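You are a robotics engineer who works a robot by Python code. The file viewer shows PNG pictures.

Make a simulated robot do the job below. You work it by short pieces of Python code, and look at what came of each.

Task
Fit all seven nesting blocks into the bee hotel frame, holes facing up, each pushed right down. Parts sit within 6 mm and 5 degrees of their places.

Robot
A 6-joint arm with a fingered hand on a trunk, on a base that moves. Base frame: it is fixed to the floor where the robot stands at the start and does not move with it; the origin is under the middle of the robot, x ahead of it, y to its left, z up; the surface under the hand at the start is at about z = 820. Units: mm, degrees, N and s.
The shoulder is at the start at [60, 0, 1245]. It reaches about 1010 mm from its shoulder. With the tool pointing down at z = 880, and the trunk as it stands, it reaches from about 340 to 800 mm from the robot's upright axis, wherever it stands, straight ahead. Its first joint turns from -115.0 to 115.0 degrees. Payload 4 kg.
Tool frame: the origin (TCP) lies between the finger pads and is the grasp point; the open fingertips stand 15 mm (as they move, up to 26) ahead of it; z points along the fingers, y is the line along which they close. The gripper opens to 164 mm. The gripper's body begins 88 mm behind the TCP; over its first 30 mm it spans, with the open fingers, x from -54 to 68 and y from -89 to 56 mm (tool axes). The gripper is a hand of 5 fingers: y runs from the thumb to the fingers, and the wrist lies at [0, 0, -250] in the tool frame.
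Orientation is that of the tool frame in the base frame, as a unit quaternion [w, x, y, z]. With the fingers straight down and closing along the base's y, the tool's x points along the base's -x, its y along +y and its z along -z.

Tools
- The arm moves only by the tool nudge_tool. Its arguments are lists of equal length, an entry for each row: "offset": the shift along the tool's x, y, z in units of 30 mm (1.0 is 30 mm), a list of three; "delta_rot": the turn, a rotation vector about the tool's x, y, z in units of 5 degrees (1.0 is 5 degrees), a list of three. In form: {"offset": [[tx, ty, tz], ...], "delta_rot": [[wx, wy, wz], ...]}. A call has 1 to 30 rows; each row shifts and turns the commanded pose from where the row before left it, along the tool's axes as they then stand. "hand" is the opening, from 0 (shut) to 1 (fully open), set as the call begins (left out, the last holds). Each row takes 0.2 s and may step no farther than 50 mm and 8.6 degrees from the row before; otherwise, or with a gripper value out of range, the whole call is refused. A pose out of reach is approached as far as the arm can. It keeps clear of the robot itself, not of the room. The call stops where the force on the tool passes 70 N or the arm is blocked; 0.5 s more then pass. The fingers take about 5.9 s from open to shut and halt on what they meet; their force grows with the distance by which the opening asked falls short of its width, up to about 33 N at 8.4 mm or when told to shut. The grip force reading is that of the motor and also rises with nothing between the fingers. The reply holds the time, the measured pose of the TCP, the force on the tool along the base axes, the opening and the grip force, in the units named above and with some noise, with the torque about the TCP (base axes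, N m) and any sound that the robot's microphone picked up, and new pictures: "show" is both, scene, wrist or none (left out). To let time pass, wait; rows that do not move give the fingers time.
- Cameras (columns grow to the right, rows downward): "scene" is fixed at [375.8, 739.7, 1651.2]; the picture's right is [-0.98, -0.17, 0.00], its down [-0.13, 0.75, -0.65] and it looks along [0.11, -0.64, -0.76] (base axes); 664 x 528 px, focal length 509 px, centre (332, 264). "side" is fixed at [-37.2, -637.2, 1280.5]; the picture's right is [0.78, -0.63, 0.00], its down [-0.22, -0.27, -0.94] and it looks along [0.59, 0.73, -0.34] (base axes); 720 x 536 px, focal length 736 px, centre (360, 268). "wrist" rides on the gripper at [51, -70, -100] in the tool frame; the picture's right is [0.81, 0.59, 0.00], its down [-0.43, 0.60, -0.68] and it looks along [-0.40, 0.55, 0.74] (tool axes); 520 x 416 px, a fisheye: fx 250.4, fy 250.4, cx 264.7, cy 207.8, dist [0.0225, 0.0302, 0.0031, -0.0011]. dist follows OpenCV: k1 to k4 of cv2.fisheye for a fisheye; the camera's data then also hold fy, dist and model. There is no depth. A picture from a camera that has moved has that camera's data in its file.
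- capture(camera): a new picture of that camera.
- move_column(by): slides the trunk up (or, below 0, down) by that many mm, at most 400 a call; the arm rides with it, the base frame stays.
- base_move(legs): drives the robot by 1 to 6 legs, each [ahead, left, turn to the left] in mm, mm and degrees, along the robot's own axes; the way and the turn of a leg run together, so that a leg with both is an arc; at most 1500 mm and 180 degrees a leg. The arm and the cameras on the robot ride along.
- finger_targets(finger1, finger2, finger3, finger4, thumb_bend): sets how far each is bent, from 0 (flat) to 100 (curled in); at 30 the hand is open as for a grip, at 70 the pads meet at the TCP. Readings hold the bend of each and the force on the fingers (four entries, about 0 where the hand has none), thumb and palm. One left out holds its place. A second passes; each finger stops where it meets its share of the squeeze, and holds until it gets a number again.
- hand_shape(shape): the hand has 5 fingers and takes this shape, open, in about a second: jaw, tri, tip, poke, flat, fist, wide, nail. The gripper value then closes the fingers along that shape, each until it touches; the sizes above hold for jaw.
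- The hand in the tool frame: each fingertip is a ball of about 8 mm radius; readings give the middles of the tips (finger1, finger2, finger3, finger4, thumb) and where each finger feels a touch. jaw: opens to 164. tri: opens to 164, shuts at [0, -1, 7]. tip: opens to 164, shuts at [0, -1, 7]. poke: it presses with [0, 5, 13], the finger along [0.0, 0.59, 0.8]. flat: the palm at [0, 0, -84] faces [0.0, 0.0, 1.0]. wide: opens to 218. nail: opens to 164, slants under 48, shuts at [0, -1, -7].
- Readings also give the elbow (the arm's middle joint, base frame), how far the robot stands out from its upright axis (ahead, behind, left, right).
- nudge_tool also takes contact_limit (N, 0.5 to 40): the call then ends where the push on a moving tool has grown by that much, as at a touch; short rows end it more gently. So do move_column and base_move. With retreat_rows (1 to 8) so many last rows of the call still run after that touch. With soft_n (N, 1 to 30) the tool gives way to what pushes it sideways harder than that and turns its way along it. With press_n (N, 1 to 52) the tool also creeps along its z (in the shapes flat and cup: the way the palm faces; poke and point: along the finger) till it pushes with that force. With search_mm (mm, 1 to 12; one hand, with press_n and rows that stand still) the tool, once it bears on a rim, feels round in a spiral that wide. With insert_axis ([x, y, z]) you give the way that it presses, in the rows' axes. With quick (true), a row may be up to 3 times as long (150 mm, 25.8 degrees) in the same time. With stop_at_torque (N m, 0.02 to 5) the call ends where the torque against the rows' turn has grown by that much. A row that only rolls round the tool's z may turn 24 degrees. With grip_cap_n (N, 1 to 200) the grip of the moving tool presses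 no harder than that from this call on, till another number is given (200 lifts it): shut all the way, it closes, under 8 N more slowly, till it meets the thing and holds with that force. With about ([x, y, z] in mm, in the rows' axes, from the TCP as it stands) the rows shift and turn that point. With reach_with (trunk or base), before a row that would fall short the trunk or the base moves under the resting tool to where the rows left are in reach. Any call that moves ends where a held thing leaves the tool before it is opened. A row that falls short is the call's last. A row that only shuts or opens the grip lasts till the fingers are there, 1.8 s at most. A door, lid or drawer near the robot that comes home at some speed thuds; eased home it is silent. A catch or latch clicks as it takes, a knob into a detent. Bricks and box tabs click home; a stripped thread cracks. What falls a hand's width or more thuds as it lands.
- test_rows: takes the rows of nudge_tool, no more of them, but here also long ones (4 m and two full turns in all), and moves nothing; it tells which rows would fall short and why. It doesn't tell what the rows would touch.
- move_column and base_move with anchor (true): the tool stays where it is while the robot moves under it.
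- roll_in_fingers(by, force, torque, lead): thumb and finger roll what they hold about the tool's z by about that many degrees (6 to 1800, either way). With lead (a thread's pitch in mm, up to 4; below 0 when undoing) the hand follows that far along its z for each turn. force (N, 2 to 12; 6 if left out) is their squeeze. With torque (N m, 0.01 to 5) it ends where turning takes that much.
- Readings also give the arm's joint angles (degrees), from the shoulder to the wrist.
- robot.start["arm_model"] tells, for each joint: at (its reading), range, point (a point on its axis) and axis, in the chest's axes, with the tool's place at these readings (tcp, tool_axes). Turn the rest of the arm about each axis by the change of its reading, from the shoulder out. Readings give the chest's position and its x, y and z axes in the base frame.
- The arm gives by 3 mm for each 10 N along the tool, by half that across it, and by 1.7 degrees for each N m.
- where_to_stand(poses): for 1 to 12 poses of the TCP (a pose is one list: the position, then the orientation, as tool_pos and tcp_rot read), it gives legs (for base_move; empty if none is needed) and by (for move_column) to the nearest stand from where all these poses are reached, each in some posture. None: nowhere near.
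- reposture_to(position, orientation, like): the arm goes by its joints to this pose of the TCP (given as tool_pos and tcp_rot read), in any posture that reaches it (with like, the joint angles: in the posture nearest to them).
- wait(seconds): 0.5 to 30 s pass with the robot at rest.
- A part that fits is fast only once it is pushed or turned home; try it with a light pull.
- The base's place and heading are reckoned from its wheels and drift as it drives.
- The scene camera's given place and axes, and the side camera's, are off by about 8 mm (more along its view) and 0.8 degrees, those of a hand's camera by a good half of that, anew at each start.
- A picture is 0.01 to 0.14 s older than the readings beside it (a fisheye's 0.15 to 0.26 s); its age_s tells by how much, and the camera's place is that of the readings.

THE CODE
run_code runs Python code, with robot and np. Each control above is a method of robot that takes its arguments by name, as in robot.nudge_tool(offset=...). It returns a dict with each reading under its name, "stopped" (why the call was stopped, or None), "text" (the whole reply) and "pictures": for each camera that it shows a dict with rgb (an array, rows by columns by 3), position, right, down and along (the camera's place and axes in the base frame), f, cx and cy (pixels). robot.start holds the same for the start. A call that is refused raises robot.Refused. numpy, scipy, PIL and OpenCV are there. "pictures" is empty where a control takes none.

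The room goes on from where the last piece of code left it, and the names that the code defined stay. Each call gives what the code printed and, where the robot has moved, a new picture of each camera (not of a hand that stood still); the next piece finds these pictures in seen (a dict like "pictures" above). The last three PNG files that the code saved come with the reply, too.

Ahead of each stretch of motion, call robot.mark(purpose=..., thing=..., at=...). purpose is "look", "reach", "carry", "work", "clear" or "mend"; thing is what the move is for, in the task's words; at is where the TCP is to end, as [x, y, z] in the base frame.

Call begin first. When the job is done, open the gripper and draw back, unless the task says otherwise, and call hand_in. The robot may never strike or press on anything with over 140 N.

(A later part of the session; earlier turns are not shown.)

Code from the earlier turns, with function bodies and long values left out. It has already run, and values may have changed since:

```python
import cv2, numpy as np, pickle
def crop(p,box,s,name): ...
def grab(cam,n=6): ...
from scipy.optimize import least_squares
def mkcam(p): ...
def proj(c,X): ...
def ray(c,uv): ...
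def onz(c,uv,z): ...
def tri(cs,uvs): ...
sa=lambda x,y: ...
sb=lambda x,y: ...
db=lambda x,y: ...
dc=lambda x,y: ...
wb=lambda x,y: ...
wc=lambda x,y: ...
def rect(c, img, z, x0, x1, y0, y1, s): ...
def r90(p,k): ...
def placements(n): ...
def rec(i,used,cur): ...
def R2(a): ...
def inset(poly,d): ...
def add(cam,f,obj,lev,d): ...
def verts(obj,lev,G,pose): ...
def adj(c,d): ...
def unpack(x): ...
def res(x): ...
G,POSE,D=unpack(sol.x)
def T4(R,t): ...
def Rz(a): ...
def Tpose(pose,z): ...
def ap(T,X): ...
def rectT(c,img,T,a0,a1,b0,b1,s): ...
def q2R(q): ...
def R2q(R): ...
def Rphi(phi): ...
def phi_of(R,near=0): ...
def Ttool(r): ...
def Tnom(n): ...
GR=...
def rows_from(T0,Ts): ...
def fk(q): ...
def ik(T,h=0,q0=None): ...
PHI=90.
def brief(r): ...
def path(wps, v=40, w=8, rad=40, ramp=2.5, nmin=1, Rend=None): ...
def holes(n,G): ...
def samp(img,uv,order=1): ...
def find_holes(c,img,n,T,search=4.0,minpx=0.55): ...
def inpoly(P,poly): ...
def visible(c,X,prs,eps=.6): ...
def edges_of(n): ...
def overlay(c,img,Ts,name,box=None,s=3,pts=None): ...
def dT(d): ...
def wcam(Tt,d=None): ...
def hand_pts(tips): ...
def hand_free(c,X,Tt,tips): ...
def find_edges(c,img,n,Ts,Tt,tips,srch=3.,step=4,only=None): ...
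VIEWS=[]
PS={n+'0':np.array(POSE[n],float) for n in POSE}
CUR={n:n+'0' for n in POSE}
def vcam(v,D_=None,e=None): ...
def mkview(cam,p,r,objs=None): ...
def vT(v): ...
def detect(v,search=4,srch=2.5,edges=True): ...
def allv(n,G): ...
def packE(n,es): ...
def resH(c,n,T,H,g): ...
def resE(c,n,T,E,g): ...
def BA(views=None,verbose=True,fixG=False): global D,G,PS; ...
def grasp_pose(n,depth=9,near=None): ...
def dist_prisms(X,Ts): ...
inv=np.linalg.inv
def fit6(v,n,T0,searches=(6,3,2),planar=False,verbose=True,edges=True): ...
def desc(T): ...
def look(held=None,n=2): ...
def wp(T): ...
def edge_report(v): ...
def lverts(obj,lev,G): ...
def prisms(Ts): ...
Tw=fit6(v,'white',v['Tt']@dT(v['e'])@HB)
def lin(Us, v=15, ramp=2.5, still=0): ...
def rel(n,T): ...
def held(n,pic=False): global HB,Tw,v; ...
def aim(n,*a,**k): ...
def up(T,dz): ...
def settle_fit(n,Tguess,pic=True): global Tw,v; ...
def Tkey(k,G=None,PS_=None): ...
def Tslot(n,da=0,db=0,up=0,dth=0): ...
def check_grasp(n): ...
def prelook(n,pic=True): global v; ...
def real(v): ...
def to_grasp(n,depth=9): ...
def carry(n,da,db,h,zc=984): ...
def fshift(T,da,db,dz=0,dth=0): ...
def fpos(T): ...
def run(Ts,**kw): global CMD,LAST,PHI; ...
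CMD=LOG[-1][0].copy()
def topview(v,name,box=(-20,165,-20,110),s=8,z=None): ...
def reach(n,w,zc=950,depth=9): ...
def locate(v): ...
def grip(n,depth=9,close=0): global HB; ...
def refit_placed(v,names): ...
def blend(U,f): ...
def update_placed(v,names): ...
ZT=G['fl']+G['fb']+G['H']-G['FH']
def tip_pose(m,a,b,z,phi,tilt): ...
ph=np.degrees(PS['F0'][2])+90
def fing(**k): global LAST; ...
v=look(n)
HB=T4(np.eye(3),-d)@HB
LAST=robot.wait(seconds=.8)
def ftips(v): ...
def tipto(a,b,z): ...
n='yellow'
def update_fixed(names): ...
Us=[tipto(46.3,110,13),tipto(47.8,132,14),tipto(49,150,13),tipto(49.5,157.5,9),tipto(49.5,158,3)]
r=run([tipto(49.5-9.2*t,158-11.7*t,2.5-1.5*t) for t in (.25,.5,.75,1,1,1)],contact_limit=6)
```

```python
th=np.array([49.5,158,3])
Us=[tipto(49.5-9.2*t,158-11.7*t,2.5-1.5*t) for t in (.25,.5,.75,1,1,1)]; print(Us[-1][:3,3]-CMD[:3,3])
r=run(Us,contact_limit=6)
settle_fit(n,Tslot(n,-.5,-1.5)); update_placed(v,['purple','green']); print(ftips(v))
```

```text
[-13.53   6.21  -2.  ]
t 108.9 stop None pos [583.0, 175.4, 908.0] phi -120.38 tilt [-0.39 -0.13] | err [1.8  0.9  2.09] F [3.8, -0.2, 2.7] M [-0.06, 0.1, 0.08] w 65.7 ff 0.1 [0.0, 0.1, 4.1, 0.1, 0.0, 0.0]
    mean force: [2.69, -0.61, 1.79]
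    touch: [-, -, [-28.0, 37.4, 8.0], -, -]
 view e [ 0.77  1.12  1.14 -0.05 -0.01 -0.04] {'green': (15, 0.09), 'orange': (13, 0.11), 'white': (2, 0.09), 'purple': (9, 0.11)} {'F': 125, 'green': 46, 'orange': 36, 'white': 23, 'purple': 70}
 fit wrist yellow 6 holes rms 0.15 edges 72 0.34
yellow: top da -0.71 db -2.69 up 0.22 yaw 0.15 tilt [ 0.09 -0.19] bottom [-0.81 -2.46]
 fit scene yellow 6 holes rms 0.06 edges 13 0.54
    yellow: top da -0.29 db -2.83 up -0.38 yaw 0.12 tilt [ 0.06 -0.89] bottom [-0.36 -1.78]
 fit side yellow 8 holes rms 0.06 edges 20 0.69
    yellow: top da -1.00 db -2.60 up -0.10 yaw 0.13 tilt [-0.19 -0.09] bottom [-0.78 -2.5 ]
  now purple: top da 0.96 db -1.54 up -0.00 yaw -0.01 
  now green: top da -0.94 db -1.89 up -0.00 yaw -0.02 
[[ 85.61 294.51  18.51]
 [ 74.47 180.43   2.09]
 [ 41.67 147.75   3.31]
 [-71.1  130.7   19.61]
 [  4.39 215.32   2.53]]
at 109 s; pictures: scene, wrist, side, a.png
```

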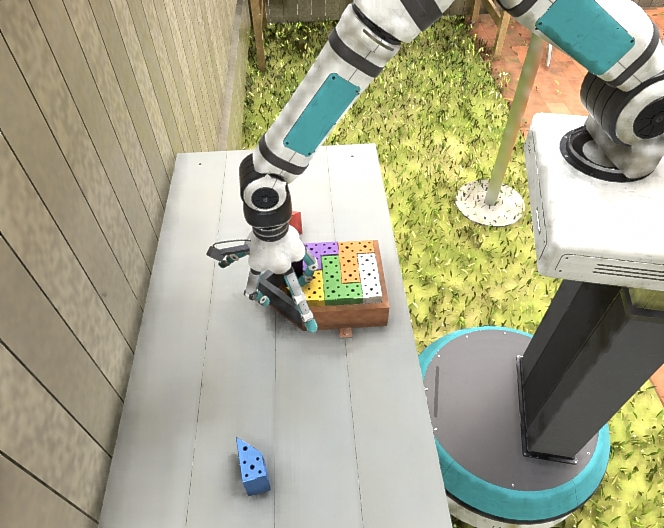

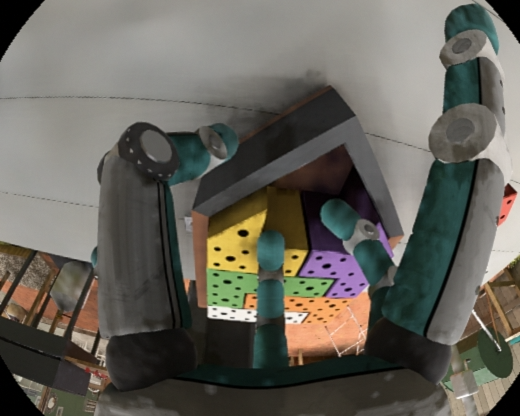

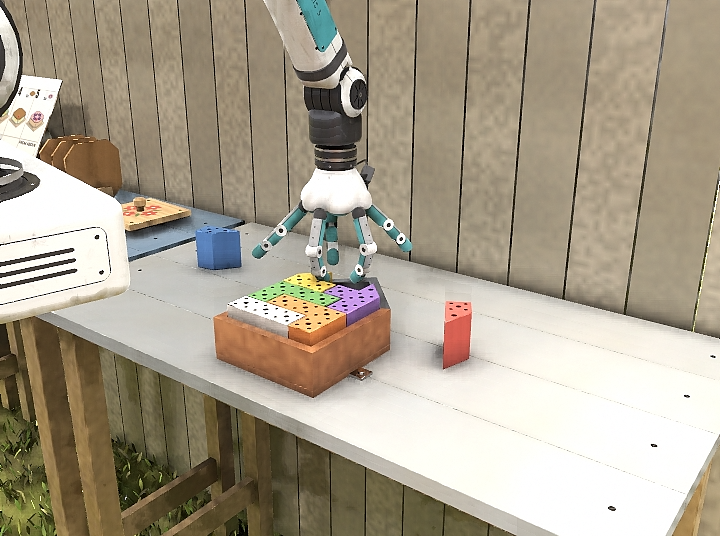

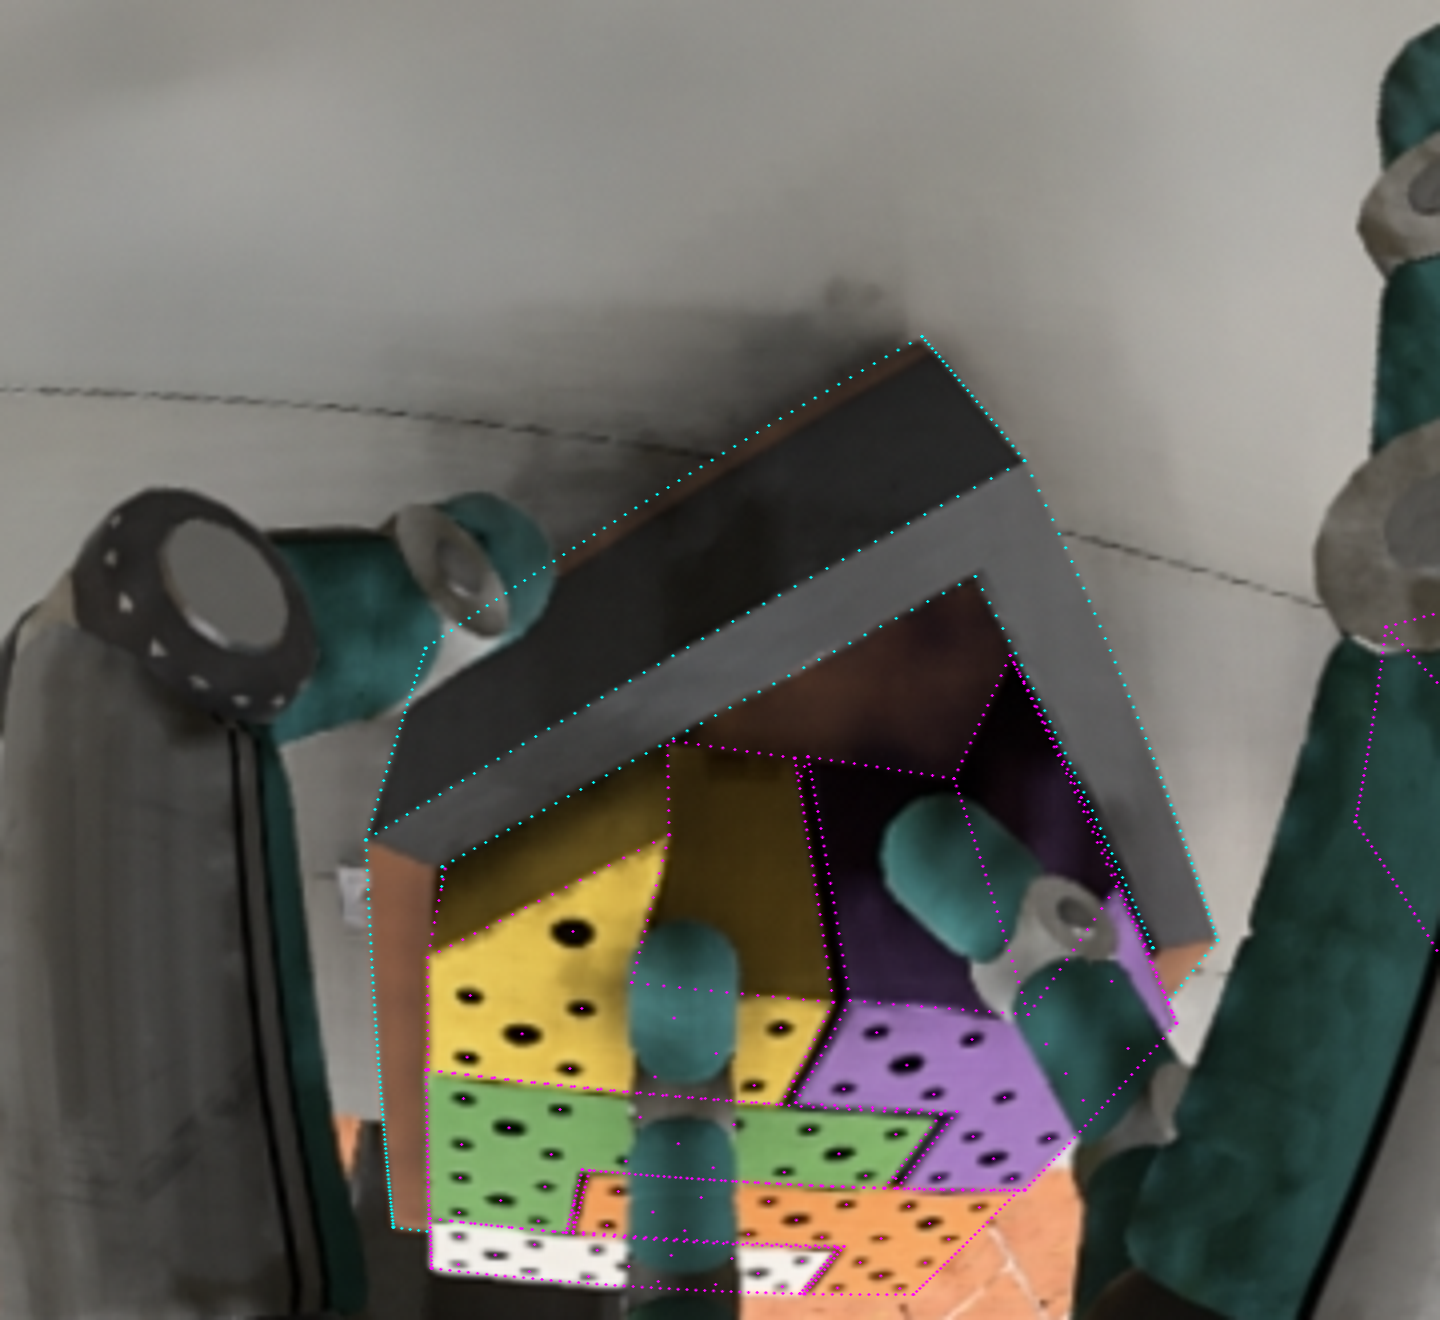

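```python
VIEWS.pop(); VIEWS.append(v)
def reach2(n,w,pre,zc=950,depth=9.5):
    global CMD
    g=grasp_pose(n,depth); robot.mark(purpose='reach',thing=n+' nesting block',at=g[:3].tolist())
    C_=CMD; CMD=pre[-1]; g0=np.r_[CMD[:3,3],PHI]
    try: Ts=path([np.r_[g0[:2],zc,g0[3]],np.r_[g[:2],zc,g[3]],g+[0,0,30,0]],v=32,w=8.5,rad=40,ramp=2.5)
    finally: CMD=C_
    Ts=list(pre)+Ts+[Ts[-1]]*2; print(len(Ts),g)
    r=run(Ts,hand=w/164); print(r['fingertips']); prelook(n); print(real(v)[:3,3]-CMD[:3,3])
n='blue'; GR[n]=((16.5,25.5),180); check_grasp(n)
reach2(n,57,[fshift(CMD,3,3,4),fshift(CMD,5,5,14)])
update_fixed(['white','orange','green','purple','yellow'])
```

```text
blue [552.3  491.09 886.31  24.49] 
 f1 [(88.7, 'blue'), (81.5, 'blue'), (74.7, 'blue'), (69.0, 'blue'), (64.9, 'blue'), (60.8, 'blue')] 
 f4 [(84.9, 'blue'), (78.3, 'blue'), (71.7, 'blue'), (66.6, 'blue'), (63.0, 'blue'), (59.5, 'blue')]
24 [552.3  491.09 885.81  24.49]
t 114.1 stop None pos [552.1, 490.6, 915.5] phi 24.65 tilt [-0.13  0.22] | err [-0.2  -0.49 -0.31] F [-0.6, 1.2, -0.8] M [-0.01, -0.01, -0.03] w 57.7 ff 0.1 [0.0, 0.1, 0.0, 0.0, 0.0, 0.0]
    mean force: [-0.01, 0.14, 0.22]
[[113.7, -37.5, -10.6], [21.5, 29.6, 7.2], [-21.4, 28.9, 5.6], [-112.8, -36.4, -10.2], [-0.4, -37.1, 6.4]]
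 view e [-1.71 -1.01 -1.36  0.09 -0.07 -0.04] {'blue': (6, 0.07)} {'F': 88, 'yellow': 3, 'red': 5, 'blue': 103}
 TCP in block [[17.9  27.58 28.55]]
 tips [(89.4, 'blue'), (12.2, 'blue'), (11.6, 'blue'), (88.6, 'blue'), (19.7, 'blue')]
[-0.41 -2.47  1.05]
  now white: top da -1.01 db -0.69 up 0.00 yaw 0.10 ti
  now orange: top da -0.43 db -0.59 up 0.00 yaw 0.24 t
  now green: top da -0.95 db -1.97 up 0.00 yaw -0.04 t
purple too few holes 0
  now purple: top da 0.96 db -1.42 up 0.00 yaw -0.07 t
yellow too few holes 0
  now yellow: top da -0.77 db -2.92 up 0.00 yaw 0.12 t
at 114 s; pictures: scene, wrist, side, a.png
```

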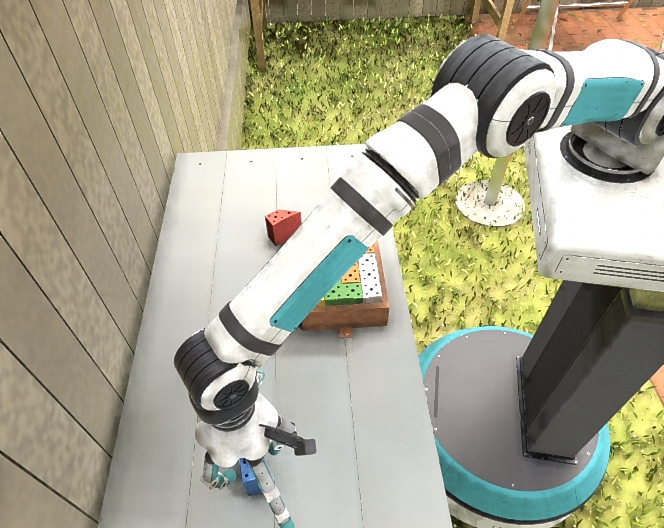

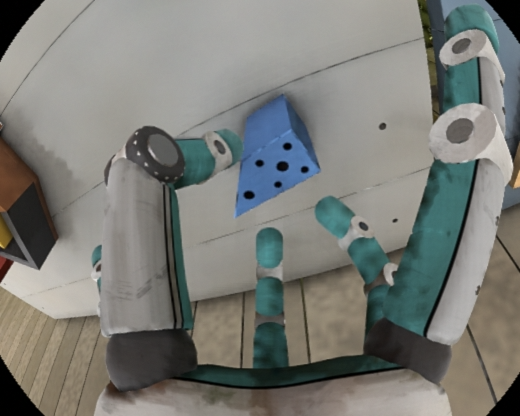

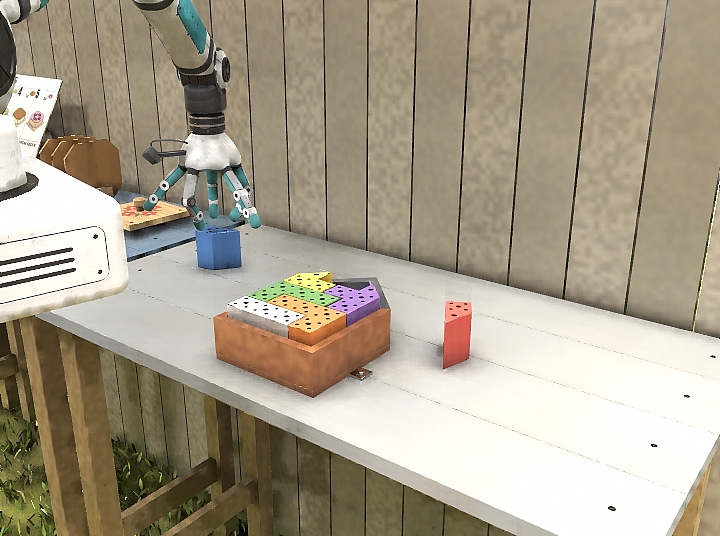

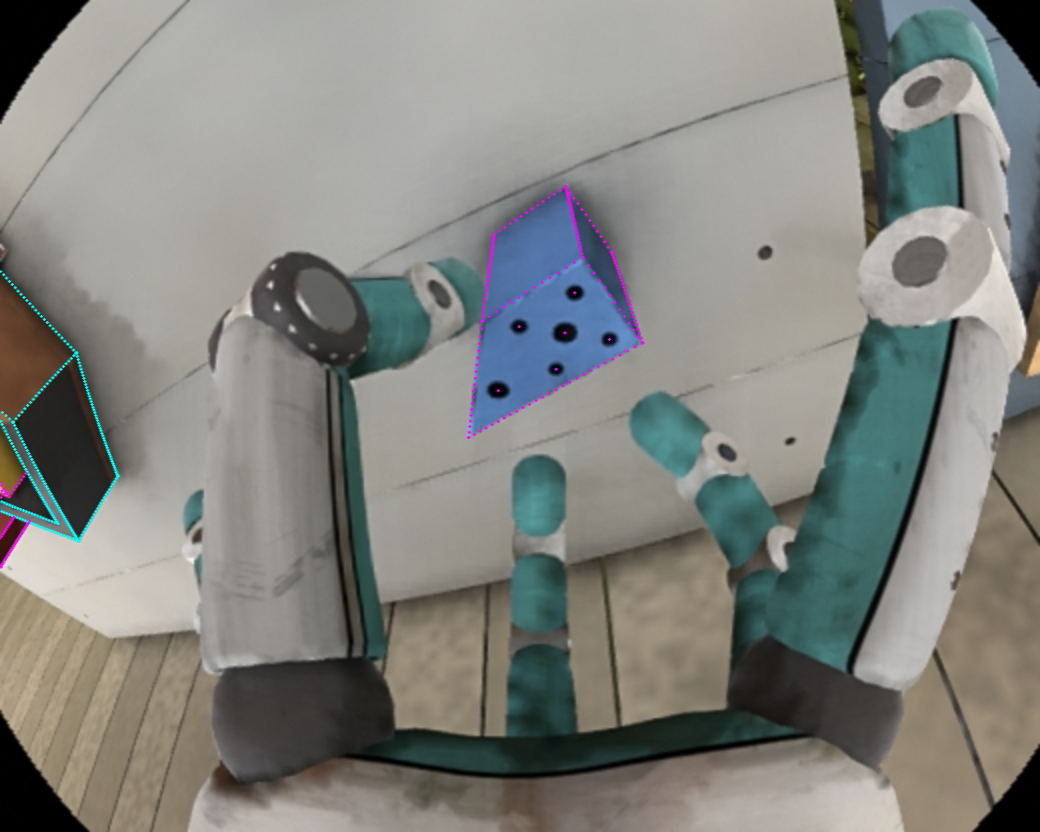

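```python
GR[n]=((17.4,25.5),180)
ok=grip(n,9.5); print(ap(inv(HB),LAST['fingertips']))
if ok and LAST['finger forces'][4]>9 and min(LAST['finger forces'][1:3])>3: carry(n,-1.5,1,76,986)
```

```text
[ -0.41   2.1  -31.05]
t 115.5 stop None pos [551.4, 492.3, 885.8] phi 24.65 tilt [-0.13  0.22] | err [-0.49 -0.89  1.04] F [0.2, -0.3, 0.2] M [0.03, 0.0, 0.02] w 57.7 ff 0.0 [0.1, 0.1, 0.0, 0.0, 0.0, 0.1]
t 117.5 stop None pos [551.4, 492.2, 885.7] phi 24.65 tilt [-0.13  0.22] | err [-0.49 -0.99  0.94] F [-0.8, 0.7, -0.3] M [0.03, -0.01, -0.02] w 36.5 ff 15.2 [0.0, 7.8, 6.3, 0.0, 14.1, 0.0]
    mean force: [-0.22, 0.09, 0.18]
    touch: [-, [11.8, 14.4, 6.0], [-13.2, 13.7, 5.4], -, [0.0, -20.9, 6.1]]
[[99.3, -31.9, 0.3], [12.1, 18.9, 5.3], [-13.3, 20.1, 5.3], [-98.5, -31.8, 0.0], [0.1, -25.8, 5.9]] [19.0, 63.0, 63.0, 18.0, 61.0]
 fit wrist blue 6 holes rms 0.03 edges 88 0.28
 view e [-1.01 -1.04  0.29  0.03  0.03 -0.01] {} {'F': 60}
 in hand pos [25.09 15.26 -4.97] yaw -90.05 tilt [-0.04 -1.89]
blue: top da -372.08 db 60.92 up -8.36 yaw -78.81 tilt [ 0.67 -1.73] bottom [-372.87   62.97]
pos [2.71 0.01 2.17] yaw 0.21 tilt [1.83 0.33]
[[ 47.24 -74.25  -3.75]
 [ -3.29  13.   -10.37]
 [ -4.47  38.4  -10.4 ]
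 [ 47.31 123.55  -3.33]
 [ 41.42  24.96  -9.49]]
19 [578.63 119.77 969.73 103.46]
t 121.5 stop None pos [579.2, 120.1, 969.5] phi 103.33 tilt [-0.11 -0.01] | err [ 0.57  0.33 -0.23] F [-1.3, 0.4, 0.1] M [-0.02, -0.01, -0.02] w 35.7 ff 14.6 [0.1, 9.4, 7.7, 0.0, 17.2, 0.0]
    mean force: [-0.07, -0.1, -1.1]
    touch: [-, [12.9, 11.8, 6.4], [-14.1, 12.8, 6.5], -, [-0.4, -22.0, 5.7]]
[[89.8, -29.0, 4.5], [14.3, 18.5, 6.2], [-14.1, 18.1, 6.1], [-89.6, -29.2, 6.2], [0.3, -26.8, 5.7]]
 fit wrist blue 6 holes rms 0.06 edges 85 0.26
 view e [ 0.39 -1.81 -0.14 -0.14 -0.13 -0.2 ] {'green': (9, 0.13), 'orange': (2, 0.36), 'white': (5, 0.2), 'purple': (16, 0.09), 'yellow': (11, 0.1), 'red': (3, 0.2)} {'F': 95, 'green': 40, 'orange': 23, 'white': 34, 'purple': 104, 'yellow': 59, 'red': 41}
 in hand pos [25.46 13.22 -5.16] yaw -90.84 tilt [-1.04 -2.18]
blue: top da 1.98 db 1.10 up 75.57 yaw 0.84 tilt [2.33 1.03] bottom [-0.77 -0.12]
at 122 s; pictures: scene, wrist, side, a.png
```

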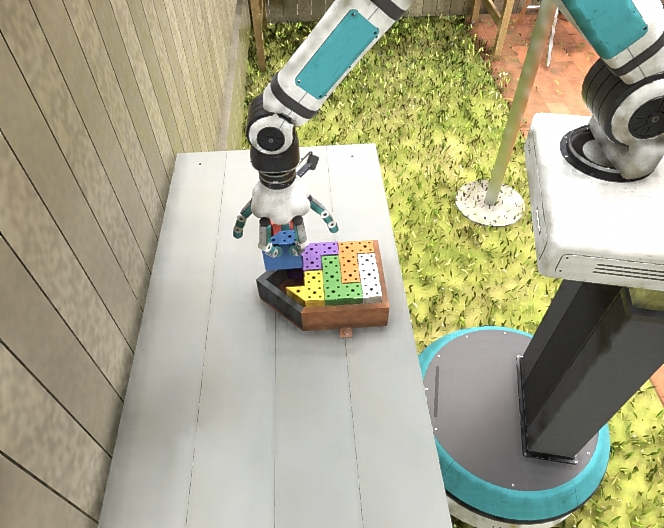

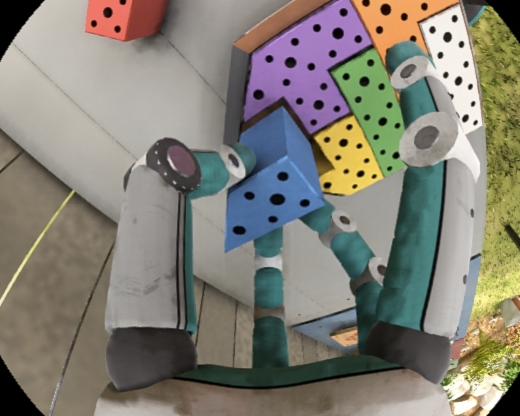

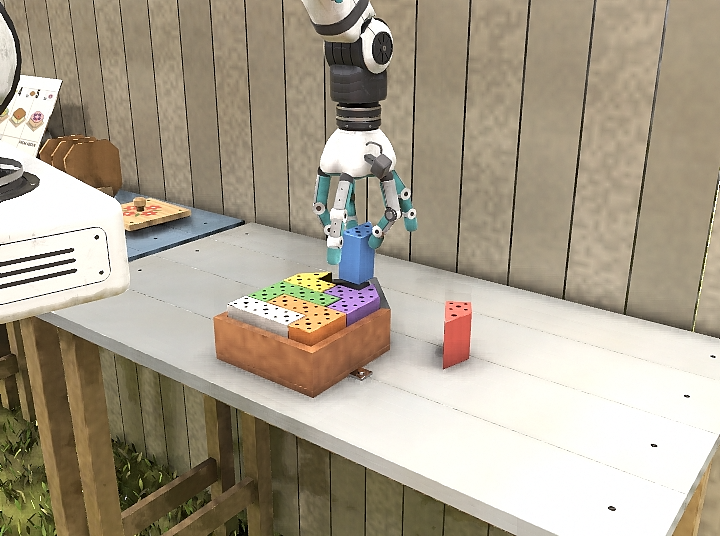

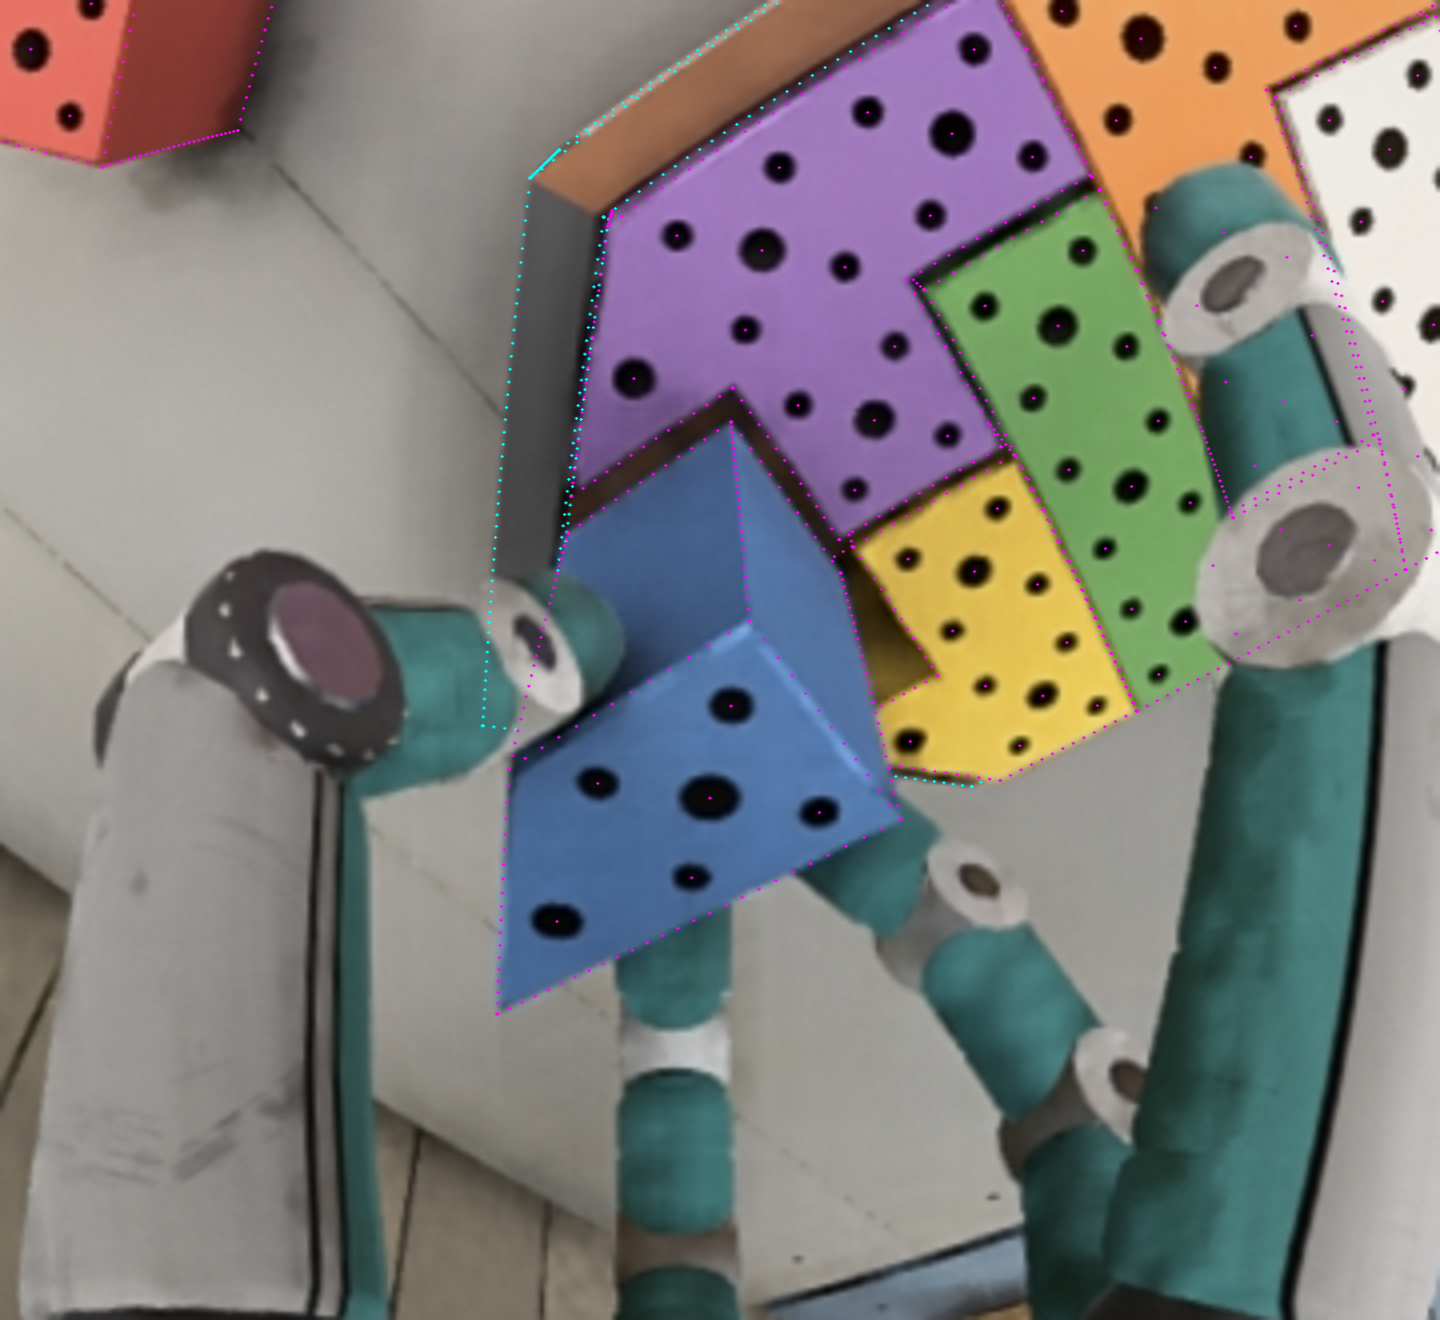

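```python
VIEWS.append(v)
def low_limit(n):
    P=ap(Tslot(n)@inv(HB),LAST['fingertips']); Ts={k:Tkey(CUR[k]) for k in CUR if k!=n}
    for h in np.arange(0,30,.5):
        if min(d for d,_ in dist_prisms(P+[0,0,h],Ts))>=10.3: return h
r=run([aim(n,.7,.2,74),aim(n,-.5,-.3,70.5),aim(n,-.5,-.4,66),aim(n,-.5,-.5,61.5),aim(n,-.5,-.6,57.5)]+[aim(n,-.5,-.7,55)]*3,contact_limit=4); held(n); print(low_limit(n))
cen=holes(n,G)[0].mean(0)*[1,1,0]-[0,0,G['H']]; d=ap(inv(Tkey('F0'))@Tw,cen)[0]-ap(inv(Tkey('F0'))@Tslot(n),cen)[0]
if not r['stopped'] and np.hypot(d[0]+.5,d[1]+.7)<1.4:
    r=run(lin([aim(n,-.3,-.9,49),aim(n,1.7,-2.1,low_limit(n))],v=5,ramp=2,still=2),contact_limit=5); held(n,True); print(ftips(v))
```

```text
t 123.3 stop None pos [578.2, 121.5, 949.3] phi 102.85 tilt [ 1.62 -2.12] | err [ 1.72 -0.1   0.31] F [0.0, 0.4, -1.1] M [0.01, 0.01, -0.07] w 35.6 ff 14.6 [0.0, 9.8, 7.7, 0.0, 17.5, 0.1]
    mean force: [0.32, 0.05, -0.54]
    touch: [-, [13.2, 12.5, 5.9], [-15.1, 13.1, 6.3], -, [0.3, -21.9, 6.0]]
 fit wrist blue 6 holes rms 0.05 edges 67 0.37
 view e [ 1.68 -1.8  -0.16 -0.07 -0.08  0.  ] {'green': (4, 0.18), 'orange': (2, 0.42), 'white': (8, 0.12), 'purple': (16, 0.13), 'yellow': (10, 0.09), 'red': (3, 0.14)} {'F': 51, 'green': 34, 'orange': 11, 'white': 36, 'purple': 117, 'yellow': 54, 'red': 50}
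 in hand pos [25.48 13.27 -5.17] yaw -91.07 tilt [-1.72 -1.77]
blue: top da 0.01 db -0.93 up 55.38 yaw 0.43 tilt [-0.59  0.55] bottom [ 0.71 -1.57]
21.0
at 123 s; pictures: scene, wrist, side
```

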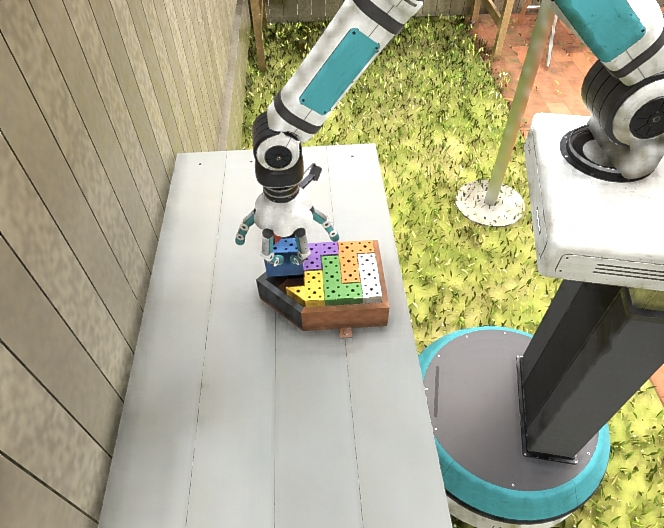

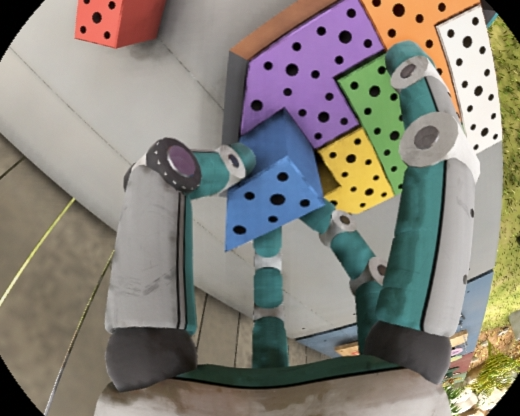

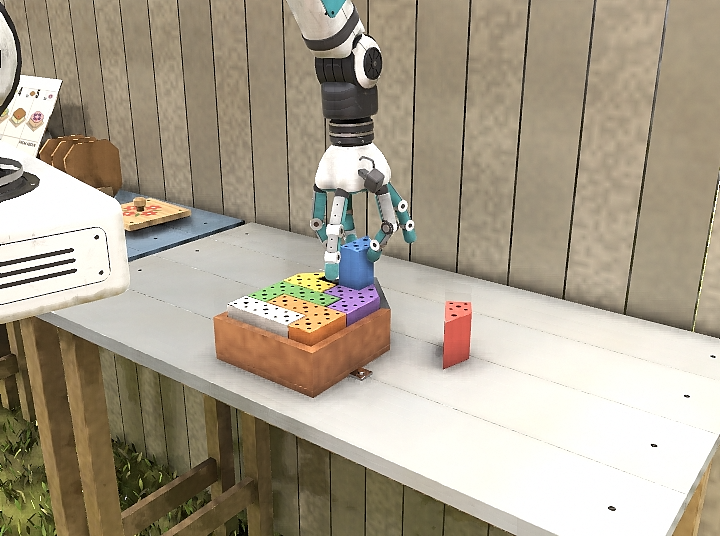

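```python
r=run(lin([blend(aim(n,0,-1,49),.3),blend(aim(n,1.5,-1.9,21.5),.5)],v=5,ramp=2,still=2),contact_limit=5); held(n); print(ftips(v))
if not r['stopped']:
    r=run([CMD],hand=43/164); print(r['fingertips'])
    settle_fit(n,Tslot(n)); update_placed(v,['purple','yellow']); print(ftips(v))
```

```text
t 125.7 stop None pos [577.0, 120.4, 916.5] phi 102.38 tilt [ 1.8  -1.76] | err [1.04 0.43 1.31] F [-0.4, -0.2, -1.0] M [0.03, -0.03, -0.03] w 35.6 ff 14.6 [0.0, 9.8, 7.8, 0.0, 17.5, 0.1]
    mean force: [0.03, -0.38, -0.32]
    touch: [-, [14.5, 11.7, 6.3], [-15.5, 12.8, 5.4], -, [0.3, -21.4, 5.9]]
 fit wrist blue 6 holes rms 0.06 edges 42 0.46
 view e [ 1.13 -2.58  0.22 -0.16 -0.21  0.08] {'green': (2, 0.3), 'orange': (2, 0.37), 'white': (4, 0.06), 'purple': (14, 0.09), 'yellow': (7, 0.23), 'red': (4, 0.12)} {'F': 32, 'green': 16, 'orange': 21, 'white': 16, 'purple': 109, 'yellow': 31, 'red': 53}
 in hand pos [25.47 13.3  -5.17] yaw -91.05 tilt [-1.75 -1.8 ]
blue: top da 1.57 db -1.88 up 22.16 yaw -0.12 tilt [-0.14  0.15] bottom [ 1.73 -2.06]
[[114.49  76.59  12.17]
 [ 68.62 153.11  10.96]
 [ 70.45 182.88  11.23]
 [118.4  255.93  15.48]
 [114.15 166.12  13.39]]
t 127.0 stop None pos [577.1, 120.4, 916.8] phi 102.38 tilt [ 1.91 -1.64] | err [1.14 0.43 1.61] F [-0.5, 0.3, -0.4] M [0.0, 0.01, 0.01] w 43.9 ff 0.1 [0.1, 0.1, 0.0, 0.0, 0.0, 0.1]
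    mean force: [0.0, -0.11, -0.57]
[[105.9, -34.5, -5.0], [17.3, 23.0, 5.7], [-18.0, 23.2, 7.2], [-107.3, -33.7, -5.1], [0.0, -29.8, 6.3]]
 view e [ 0.65 -3.04  0.23 -0.64  0.12 -0.15] {'green': (4, 1.17), 'white': (1, 1.66), 'purple': (14, 0.34), 'yellow': (7, 0.61), 'red': (4, 0.19)} {'F': 55, 'green': 26, 'orange': 7, 'purple': 110, 'yellow': 46, 'red': 48}
 fit wrist blue 6 holes rms 0.08 edges 50 0.54
blue: top da -1.85 db -2.17 up 0.64 yaw 1.52 tilt [0.64 0.36] bottom [-2.6 -2.6]
 fit scene blue 3 holes rms 0.02 edges 8 0.23
    blue: top da -6.86 db -2.76 up 4.21 yaw 1.30 tilt [ 0.24 -0.98] bottom [-7.14 -1.6 ]
 fit side blue 5 holes rms 0.06 edges 13 1.64
    blue: top da 4.82 db -12.74 up 5.29 yaw 1.76 tilt [0.63 1.01] bottom [  4.07 -13.94]
  now purple: top da 0.79 db -1.50 up 0.00 yaw 0.21 ti
  now yellow: top da -0.25 db -2.67 up 0.00 yaw 0.35 t
[[120.29  60.84  21.77]
 [ 64.54 150.64  11.83]
 [ 64.96 185.96  11.17]
 [123.01 273.96  26.99]
 [117.62 167.04  12.91]]
at 127 s; pictures: scene, wrist, side, a.png
```

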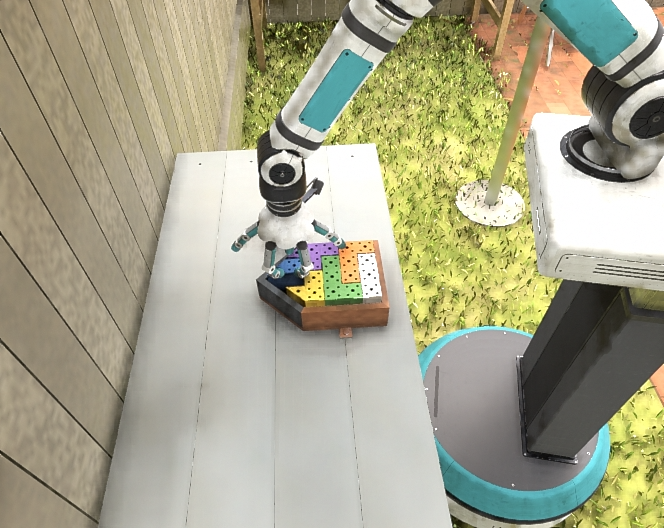

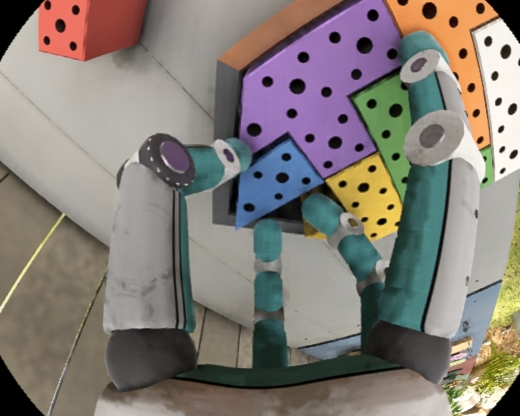

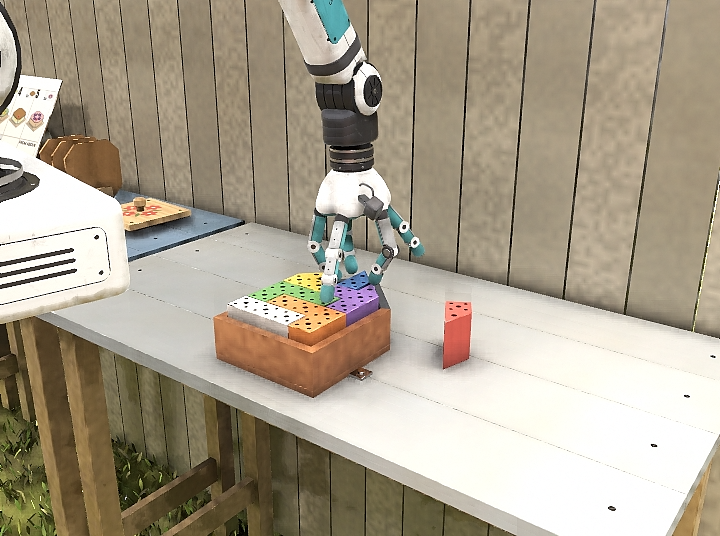

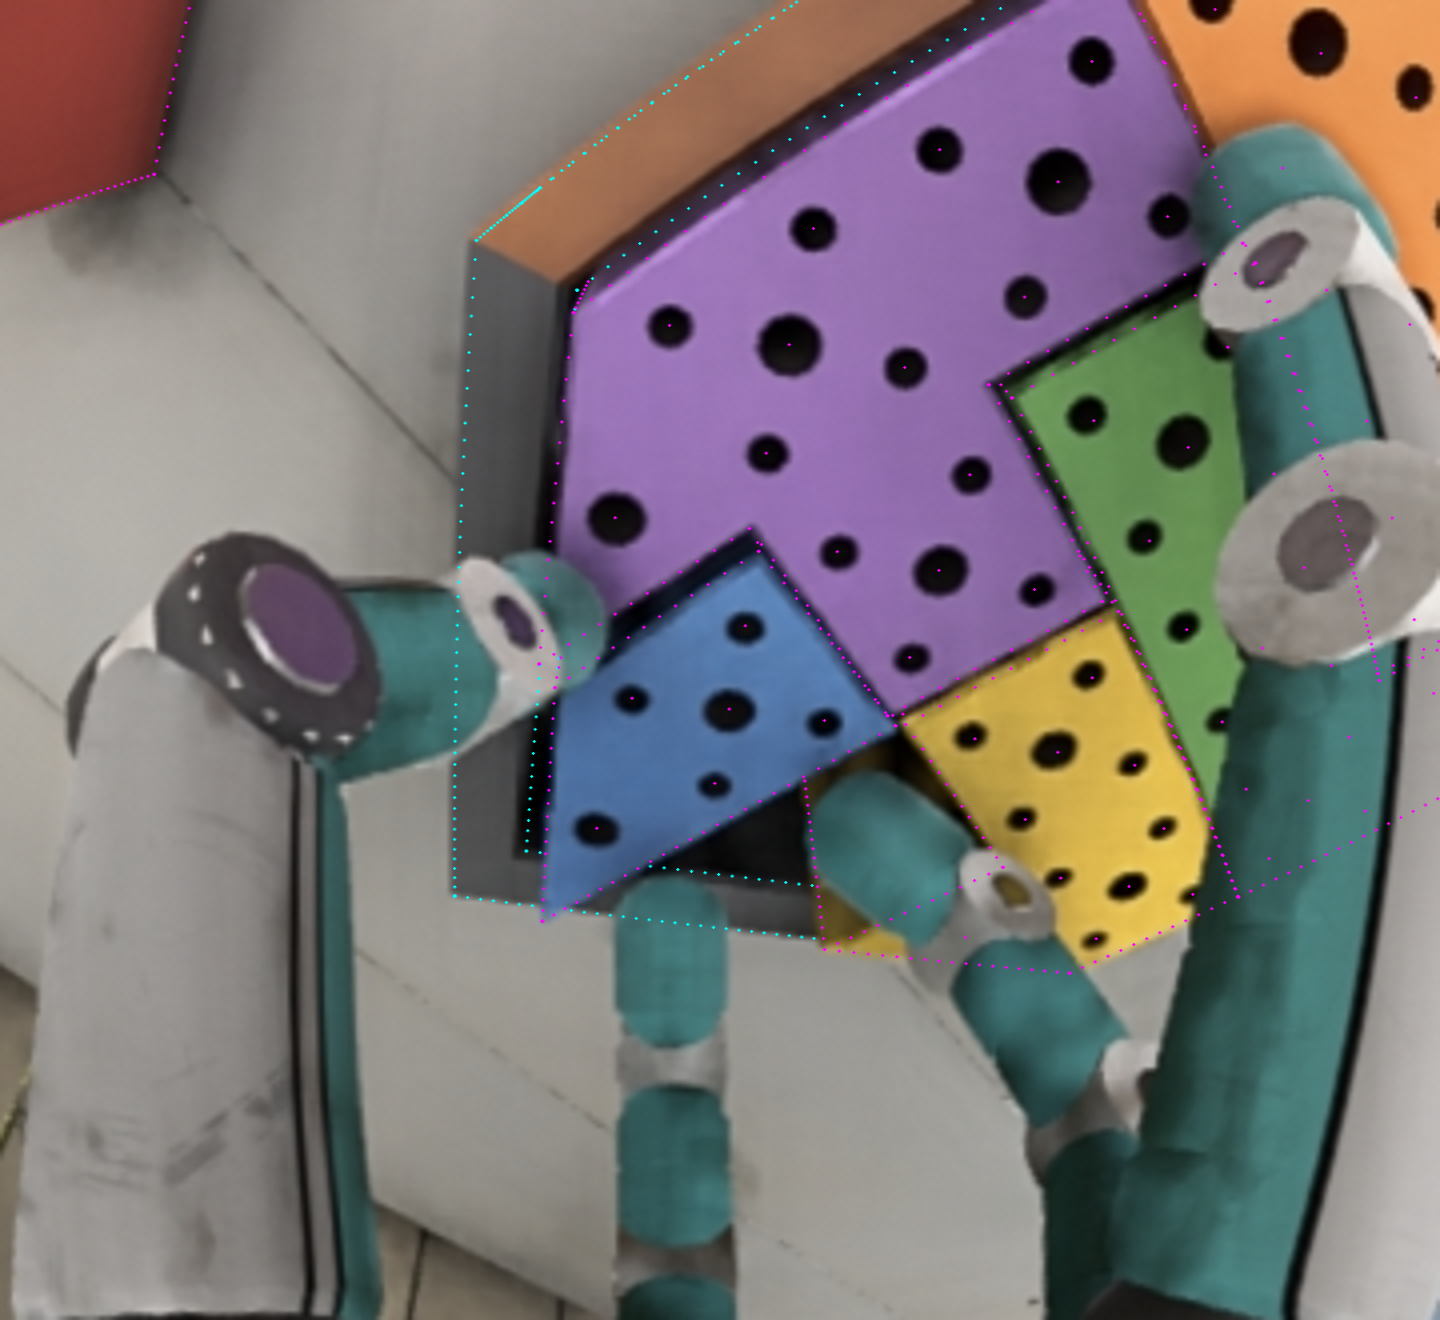

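```python
def refit_all(names,fixed):
    global v
    v=look(); objs=dict(v['objs']); 
    for sr in (4,2.5):
        detect(v,sr,sr); ks=[k for k in names if k in v['H'] and len(v['H'][k][0])>=2]
        def f(x):
            ps=dict(PS); ps.update({objs[k]:PS[objs[k]]+x[6+3*i:9+3*i]*[1,1,np.pi/180] for i,k in enumerate(ks)}); c=vcam(v,None,x[:6])
            r=np.concatenate([resH(c,k,Tkey(objs[k],None,ps),H,G)/.25 for k,H in v['H'].items()]+[resE(c,k,Tkey(objs[k],None,ps),E,G)/1.2 for k,E in v['E'].items() if k in fixed])
            return np.r_[np.sign(r)*np.sqrt(2*np.log1p(r*r/2)),x[:6]/[1.5,1.5,1.5,.12,.12,.12],x[6:]/3]
        x=least_squares(f,np.r_[v['e'],np.zeros(3*len(ks))]).x; v['e']=x[:6]
        for i,k in enumerate(ks):
            key=k+'_%dx'%len(PS); PS[key]=PS[objs[k]]+x[6+3*i:9+3*i]*[1,1,np.pi/180]; CUR[k]=objs[k]=v['objs'][k]=key
    c=vcam(v); print(' view e',v['e'],{k:(len(H[0]),round(float(np.sqrt((resH(c,k,Tkey(objs[k]),H,G)**2).mean())),2)) for k,H in v['H'].items()})
    for k in names: print('  ',rel(k,Tkey(CUR[k]))[:50])
update_fixed(['white','orange','green','purple','yellow'])
refit_all(['purple','yellow','blue'],['F','red'])
print(rel(n,fit6(v,n,Tkey(CUR[n])))); print(ftips(v))
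```

```text
now white: top da -1.01 db -0.69 up 0.00 yaw 0.09 ti
  now orange: top da -0.55 db -0.82 up 0.00 yaw 0.09 t
  now green: top da -0.92 db -1.93 up 0.00 yaw 0.02 ti
  now purple: top da -0.32 db -1.95 up 0.00 yaw 0.10 t
  now yellow: top da -0.67 db -2.92 up 0.00 yaw 0.04 t
 view e [ 1.11 -1.87  0.44 -0.05 -0.05  0.06] {'green': (4, 0.07), 'white': (1, 0.24), 'purple': (14, 0.06), 'yellow': (7, 0.09), 'red': (4, 0.07), 'blue': (6, 0.07)}
   purple: top da -0.35 db -1.99 up 0.00 yaw -0.01 ti
   yellow: top da -0.65 db -2.86 up 0.00 yaw 0.03 til
   blue: top da -3.06 db -2.38 up 0.00 yaw 1.23 tilt 
 fit wrist blue 6 holes rms 0.08 edges 50 0.54
blue: top da -2.85 db -2.55 up 0.35 yaw 1.30 tilt [0.06 0.19] bottom [-2.92 -2.78]
[[118.68  60.27  21.51]
 [ 63.37 150.31  11.27]
 [ 63.93 185.63  10.73]
 [122.15 273.36  27.4 ]
 [116.5  166.51  12.95]]
at 127 s; pictures: none, as the robot has not moved
```

```python
OFF=real(v)[:3,3]-CMD[:3,3]; print(OFF)
m=np.mean(np.array(LAST['fingertips'])[1:3],0); p2=ph+90
Us=[tip_pose(m,61,169,11.5,p2,6),tip_pose(m,58.7,170,8.5,p2,10),tip_pose(m,59,170,4.3,p2,12)]+[tip_pose(m,59+11.7*t,170-.7*t,4.3-2.3*t,p2,12) for t in (.25,.5,.75,1,1,1)]
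print(ap(inv(Tkey('F0'))@Us[-1],LAST['fingertips'])-[0,0,ZT])
robot.mark(purpose='work',thing='blue nesting block',at=Us[-1][:3,3].tolist())
r=run(Us,contact_limit=7)
for k,(a,b) in {'blue':(1,-2.5),'purple':(.5,-1.8)}.items():
    T=Tslot(k,a,b); key=k+'_%dx'%len(PS); PS[key]=np.array([T[0,3],T[1,3],np.arctan2(T[1,0],T[0,0])]); CUR[k]=key
refit_all(['purple','yellow','blue'],['F','red']); print(rel(n,fit6(v,n,Tkey(CUR[n])))); print(ftips(v)); overlay(vcam(v),v['rgb'],vT(v),'a.png',box=(100,0,460,330),s=4)
```

```text
[ 0.47 -1.64  1.2 ]
[[122.96  62.98  23.97]
 [ 68.94 151.58   1.55]
 [ 69.05 186.88   0.04]
 [122.15 276.18  23.9 ]
 [120.71 168.88  11.94]]
t 129.0 stop None pos [579.0, 117.2, 911.2] phi 103.61 tilt [  2.86 -11.48] | err [-0.16  2.07  1.12] F [0.2, 2.7, 0.6] M [0.05, 0.02, -0.07] w 43.5 ff 0.2 [0.1, 1.1, 0.9, 0.0, 0.1, 0.0]
    mean force: [-0.39, 2.35, 0.65]
    touch: [-, [17.1, 17.6, 9.3], [-18.7, 18.2, 9.8], -, -]
 view e [ 0.89 -2.93  0.75 -0.1  -0.02 -0.03] {'green': (5, 0.08), 'orange': (2, 0.3), 'purple': (16, 0.06), 'yellow': (4, 0.05), 'red': (5, 0.05), 'blue': (6, 0.41)}
   purple: top da 0.54 db -1.32 up 0.00 yaw -1.23 til
   yellow: top da -0.59 db -2.87 up 0.00 yaw 0.03 til
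   blue: top da 2.31 db -1.40 up 0.00 yaw -1.58 tilt 
 fit wrist blue 6 holes rms 0.06 edges 48 1.45
blue: top da 2.98 db -2.04 up 1.46 yaw -1.12 tilt [3.59 0.65] bottom [-1.27 -2.8 ]
[[124.55  55.48  31.08]
 [ 67.93 151.68   0.85]
 [ 68.91 186.78   0.72]
 [124.52 276.98  27.45]
 [120.86 168.2   12.87]]
at 129 s; pictures: scene, wrist, side, a.png
```

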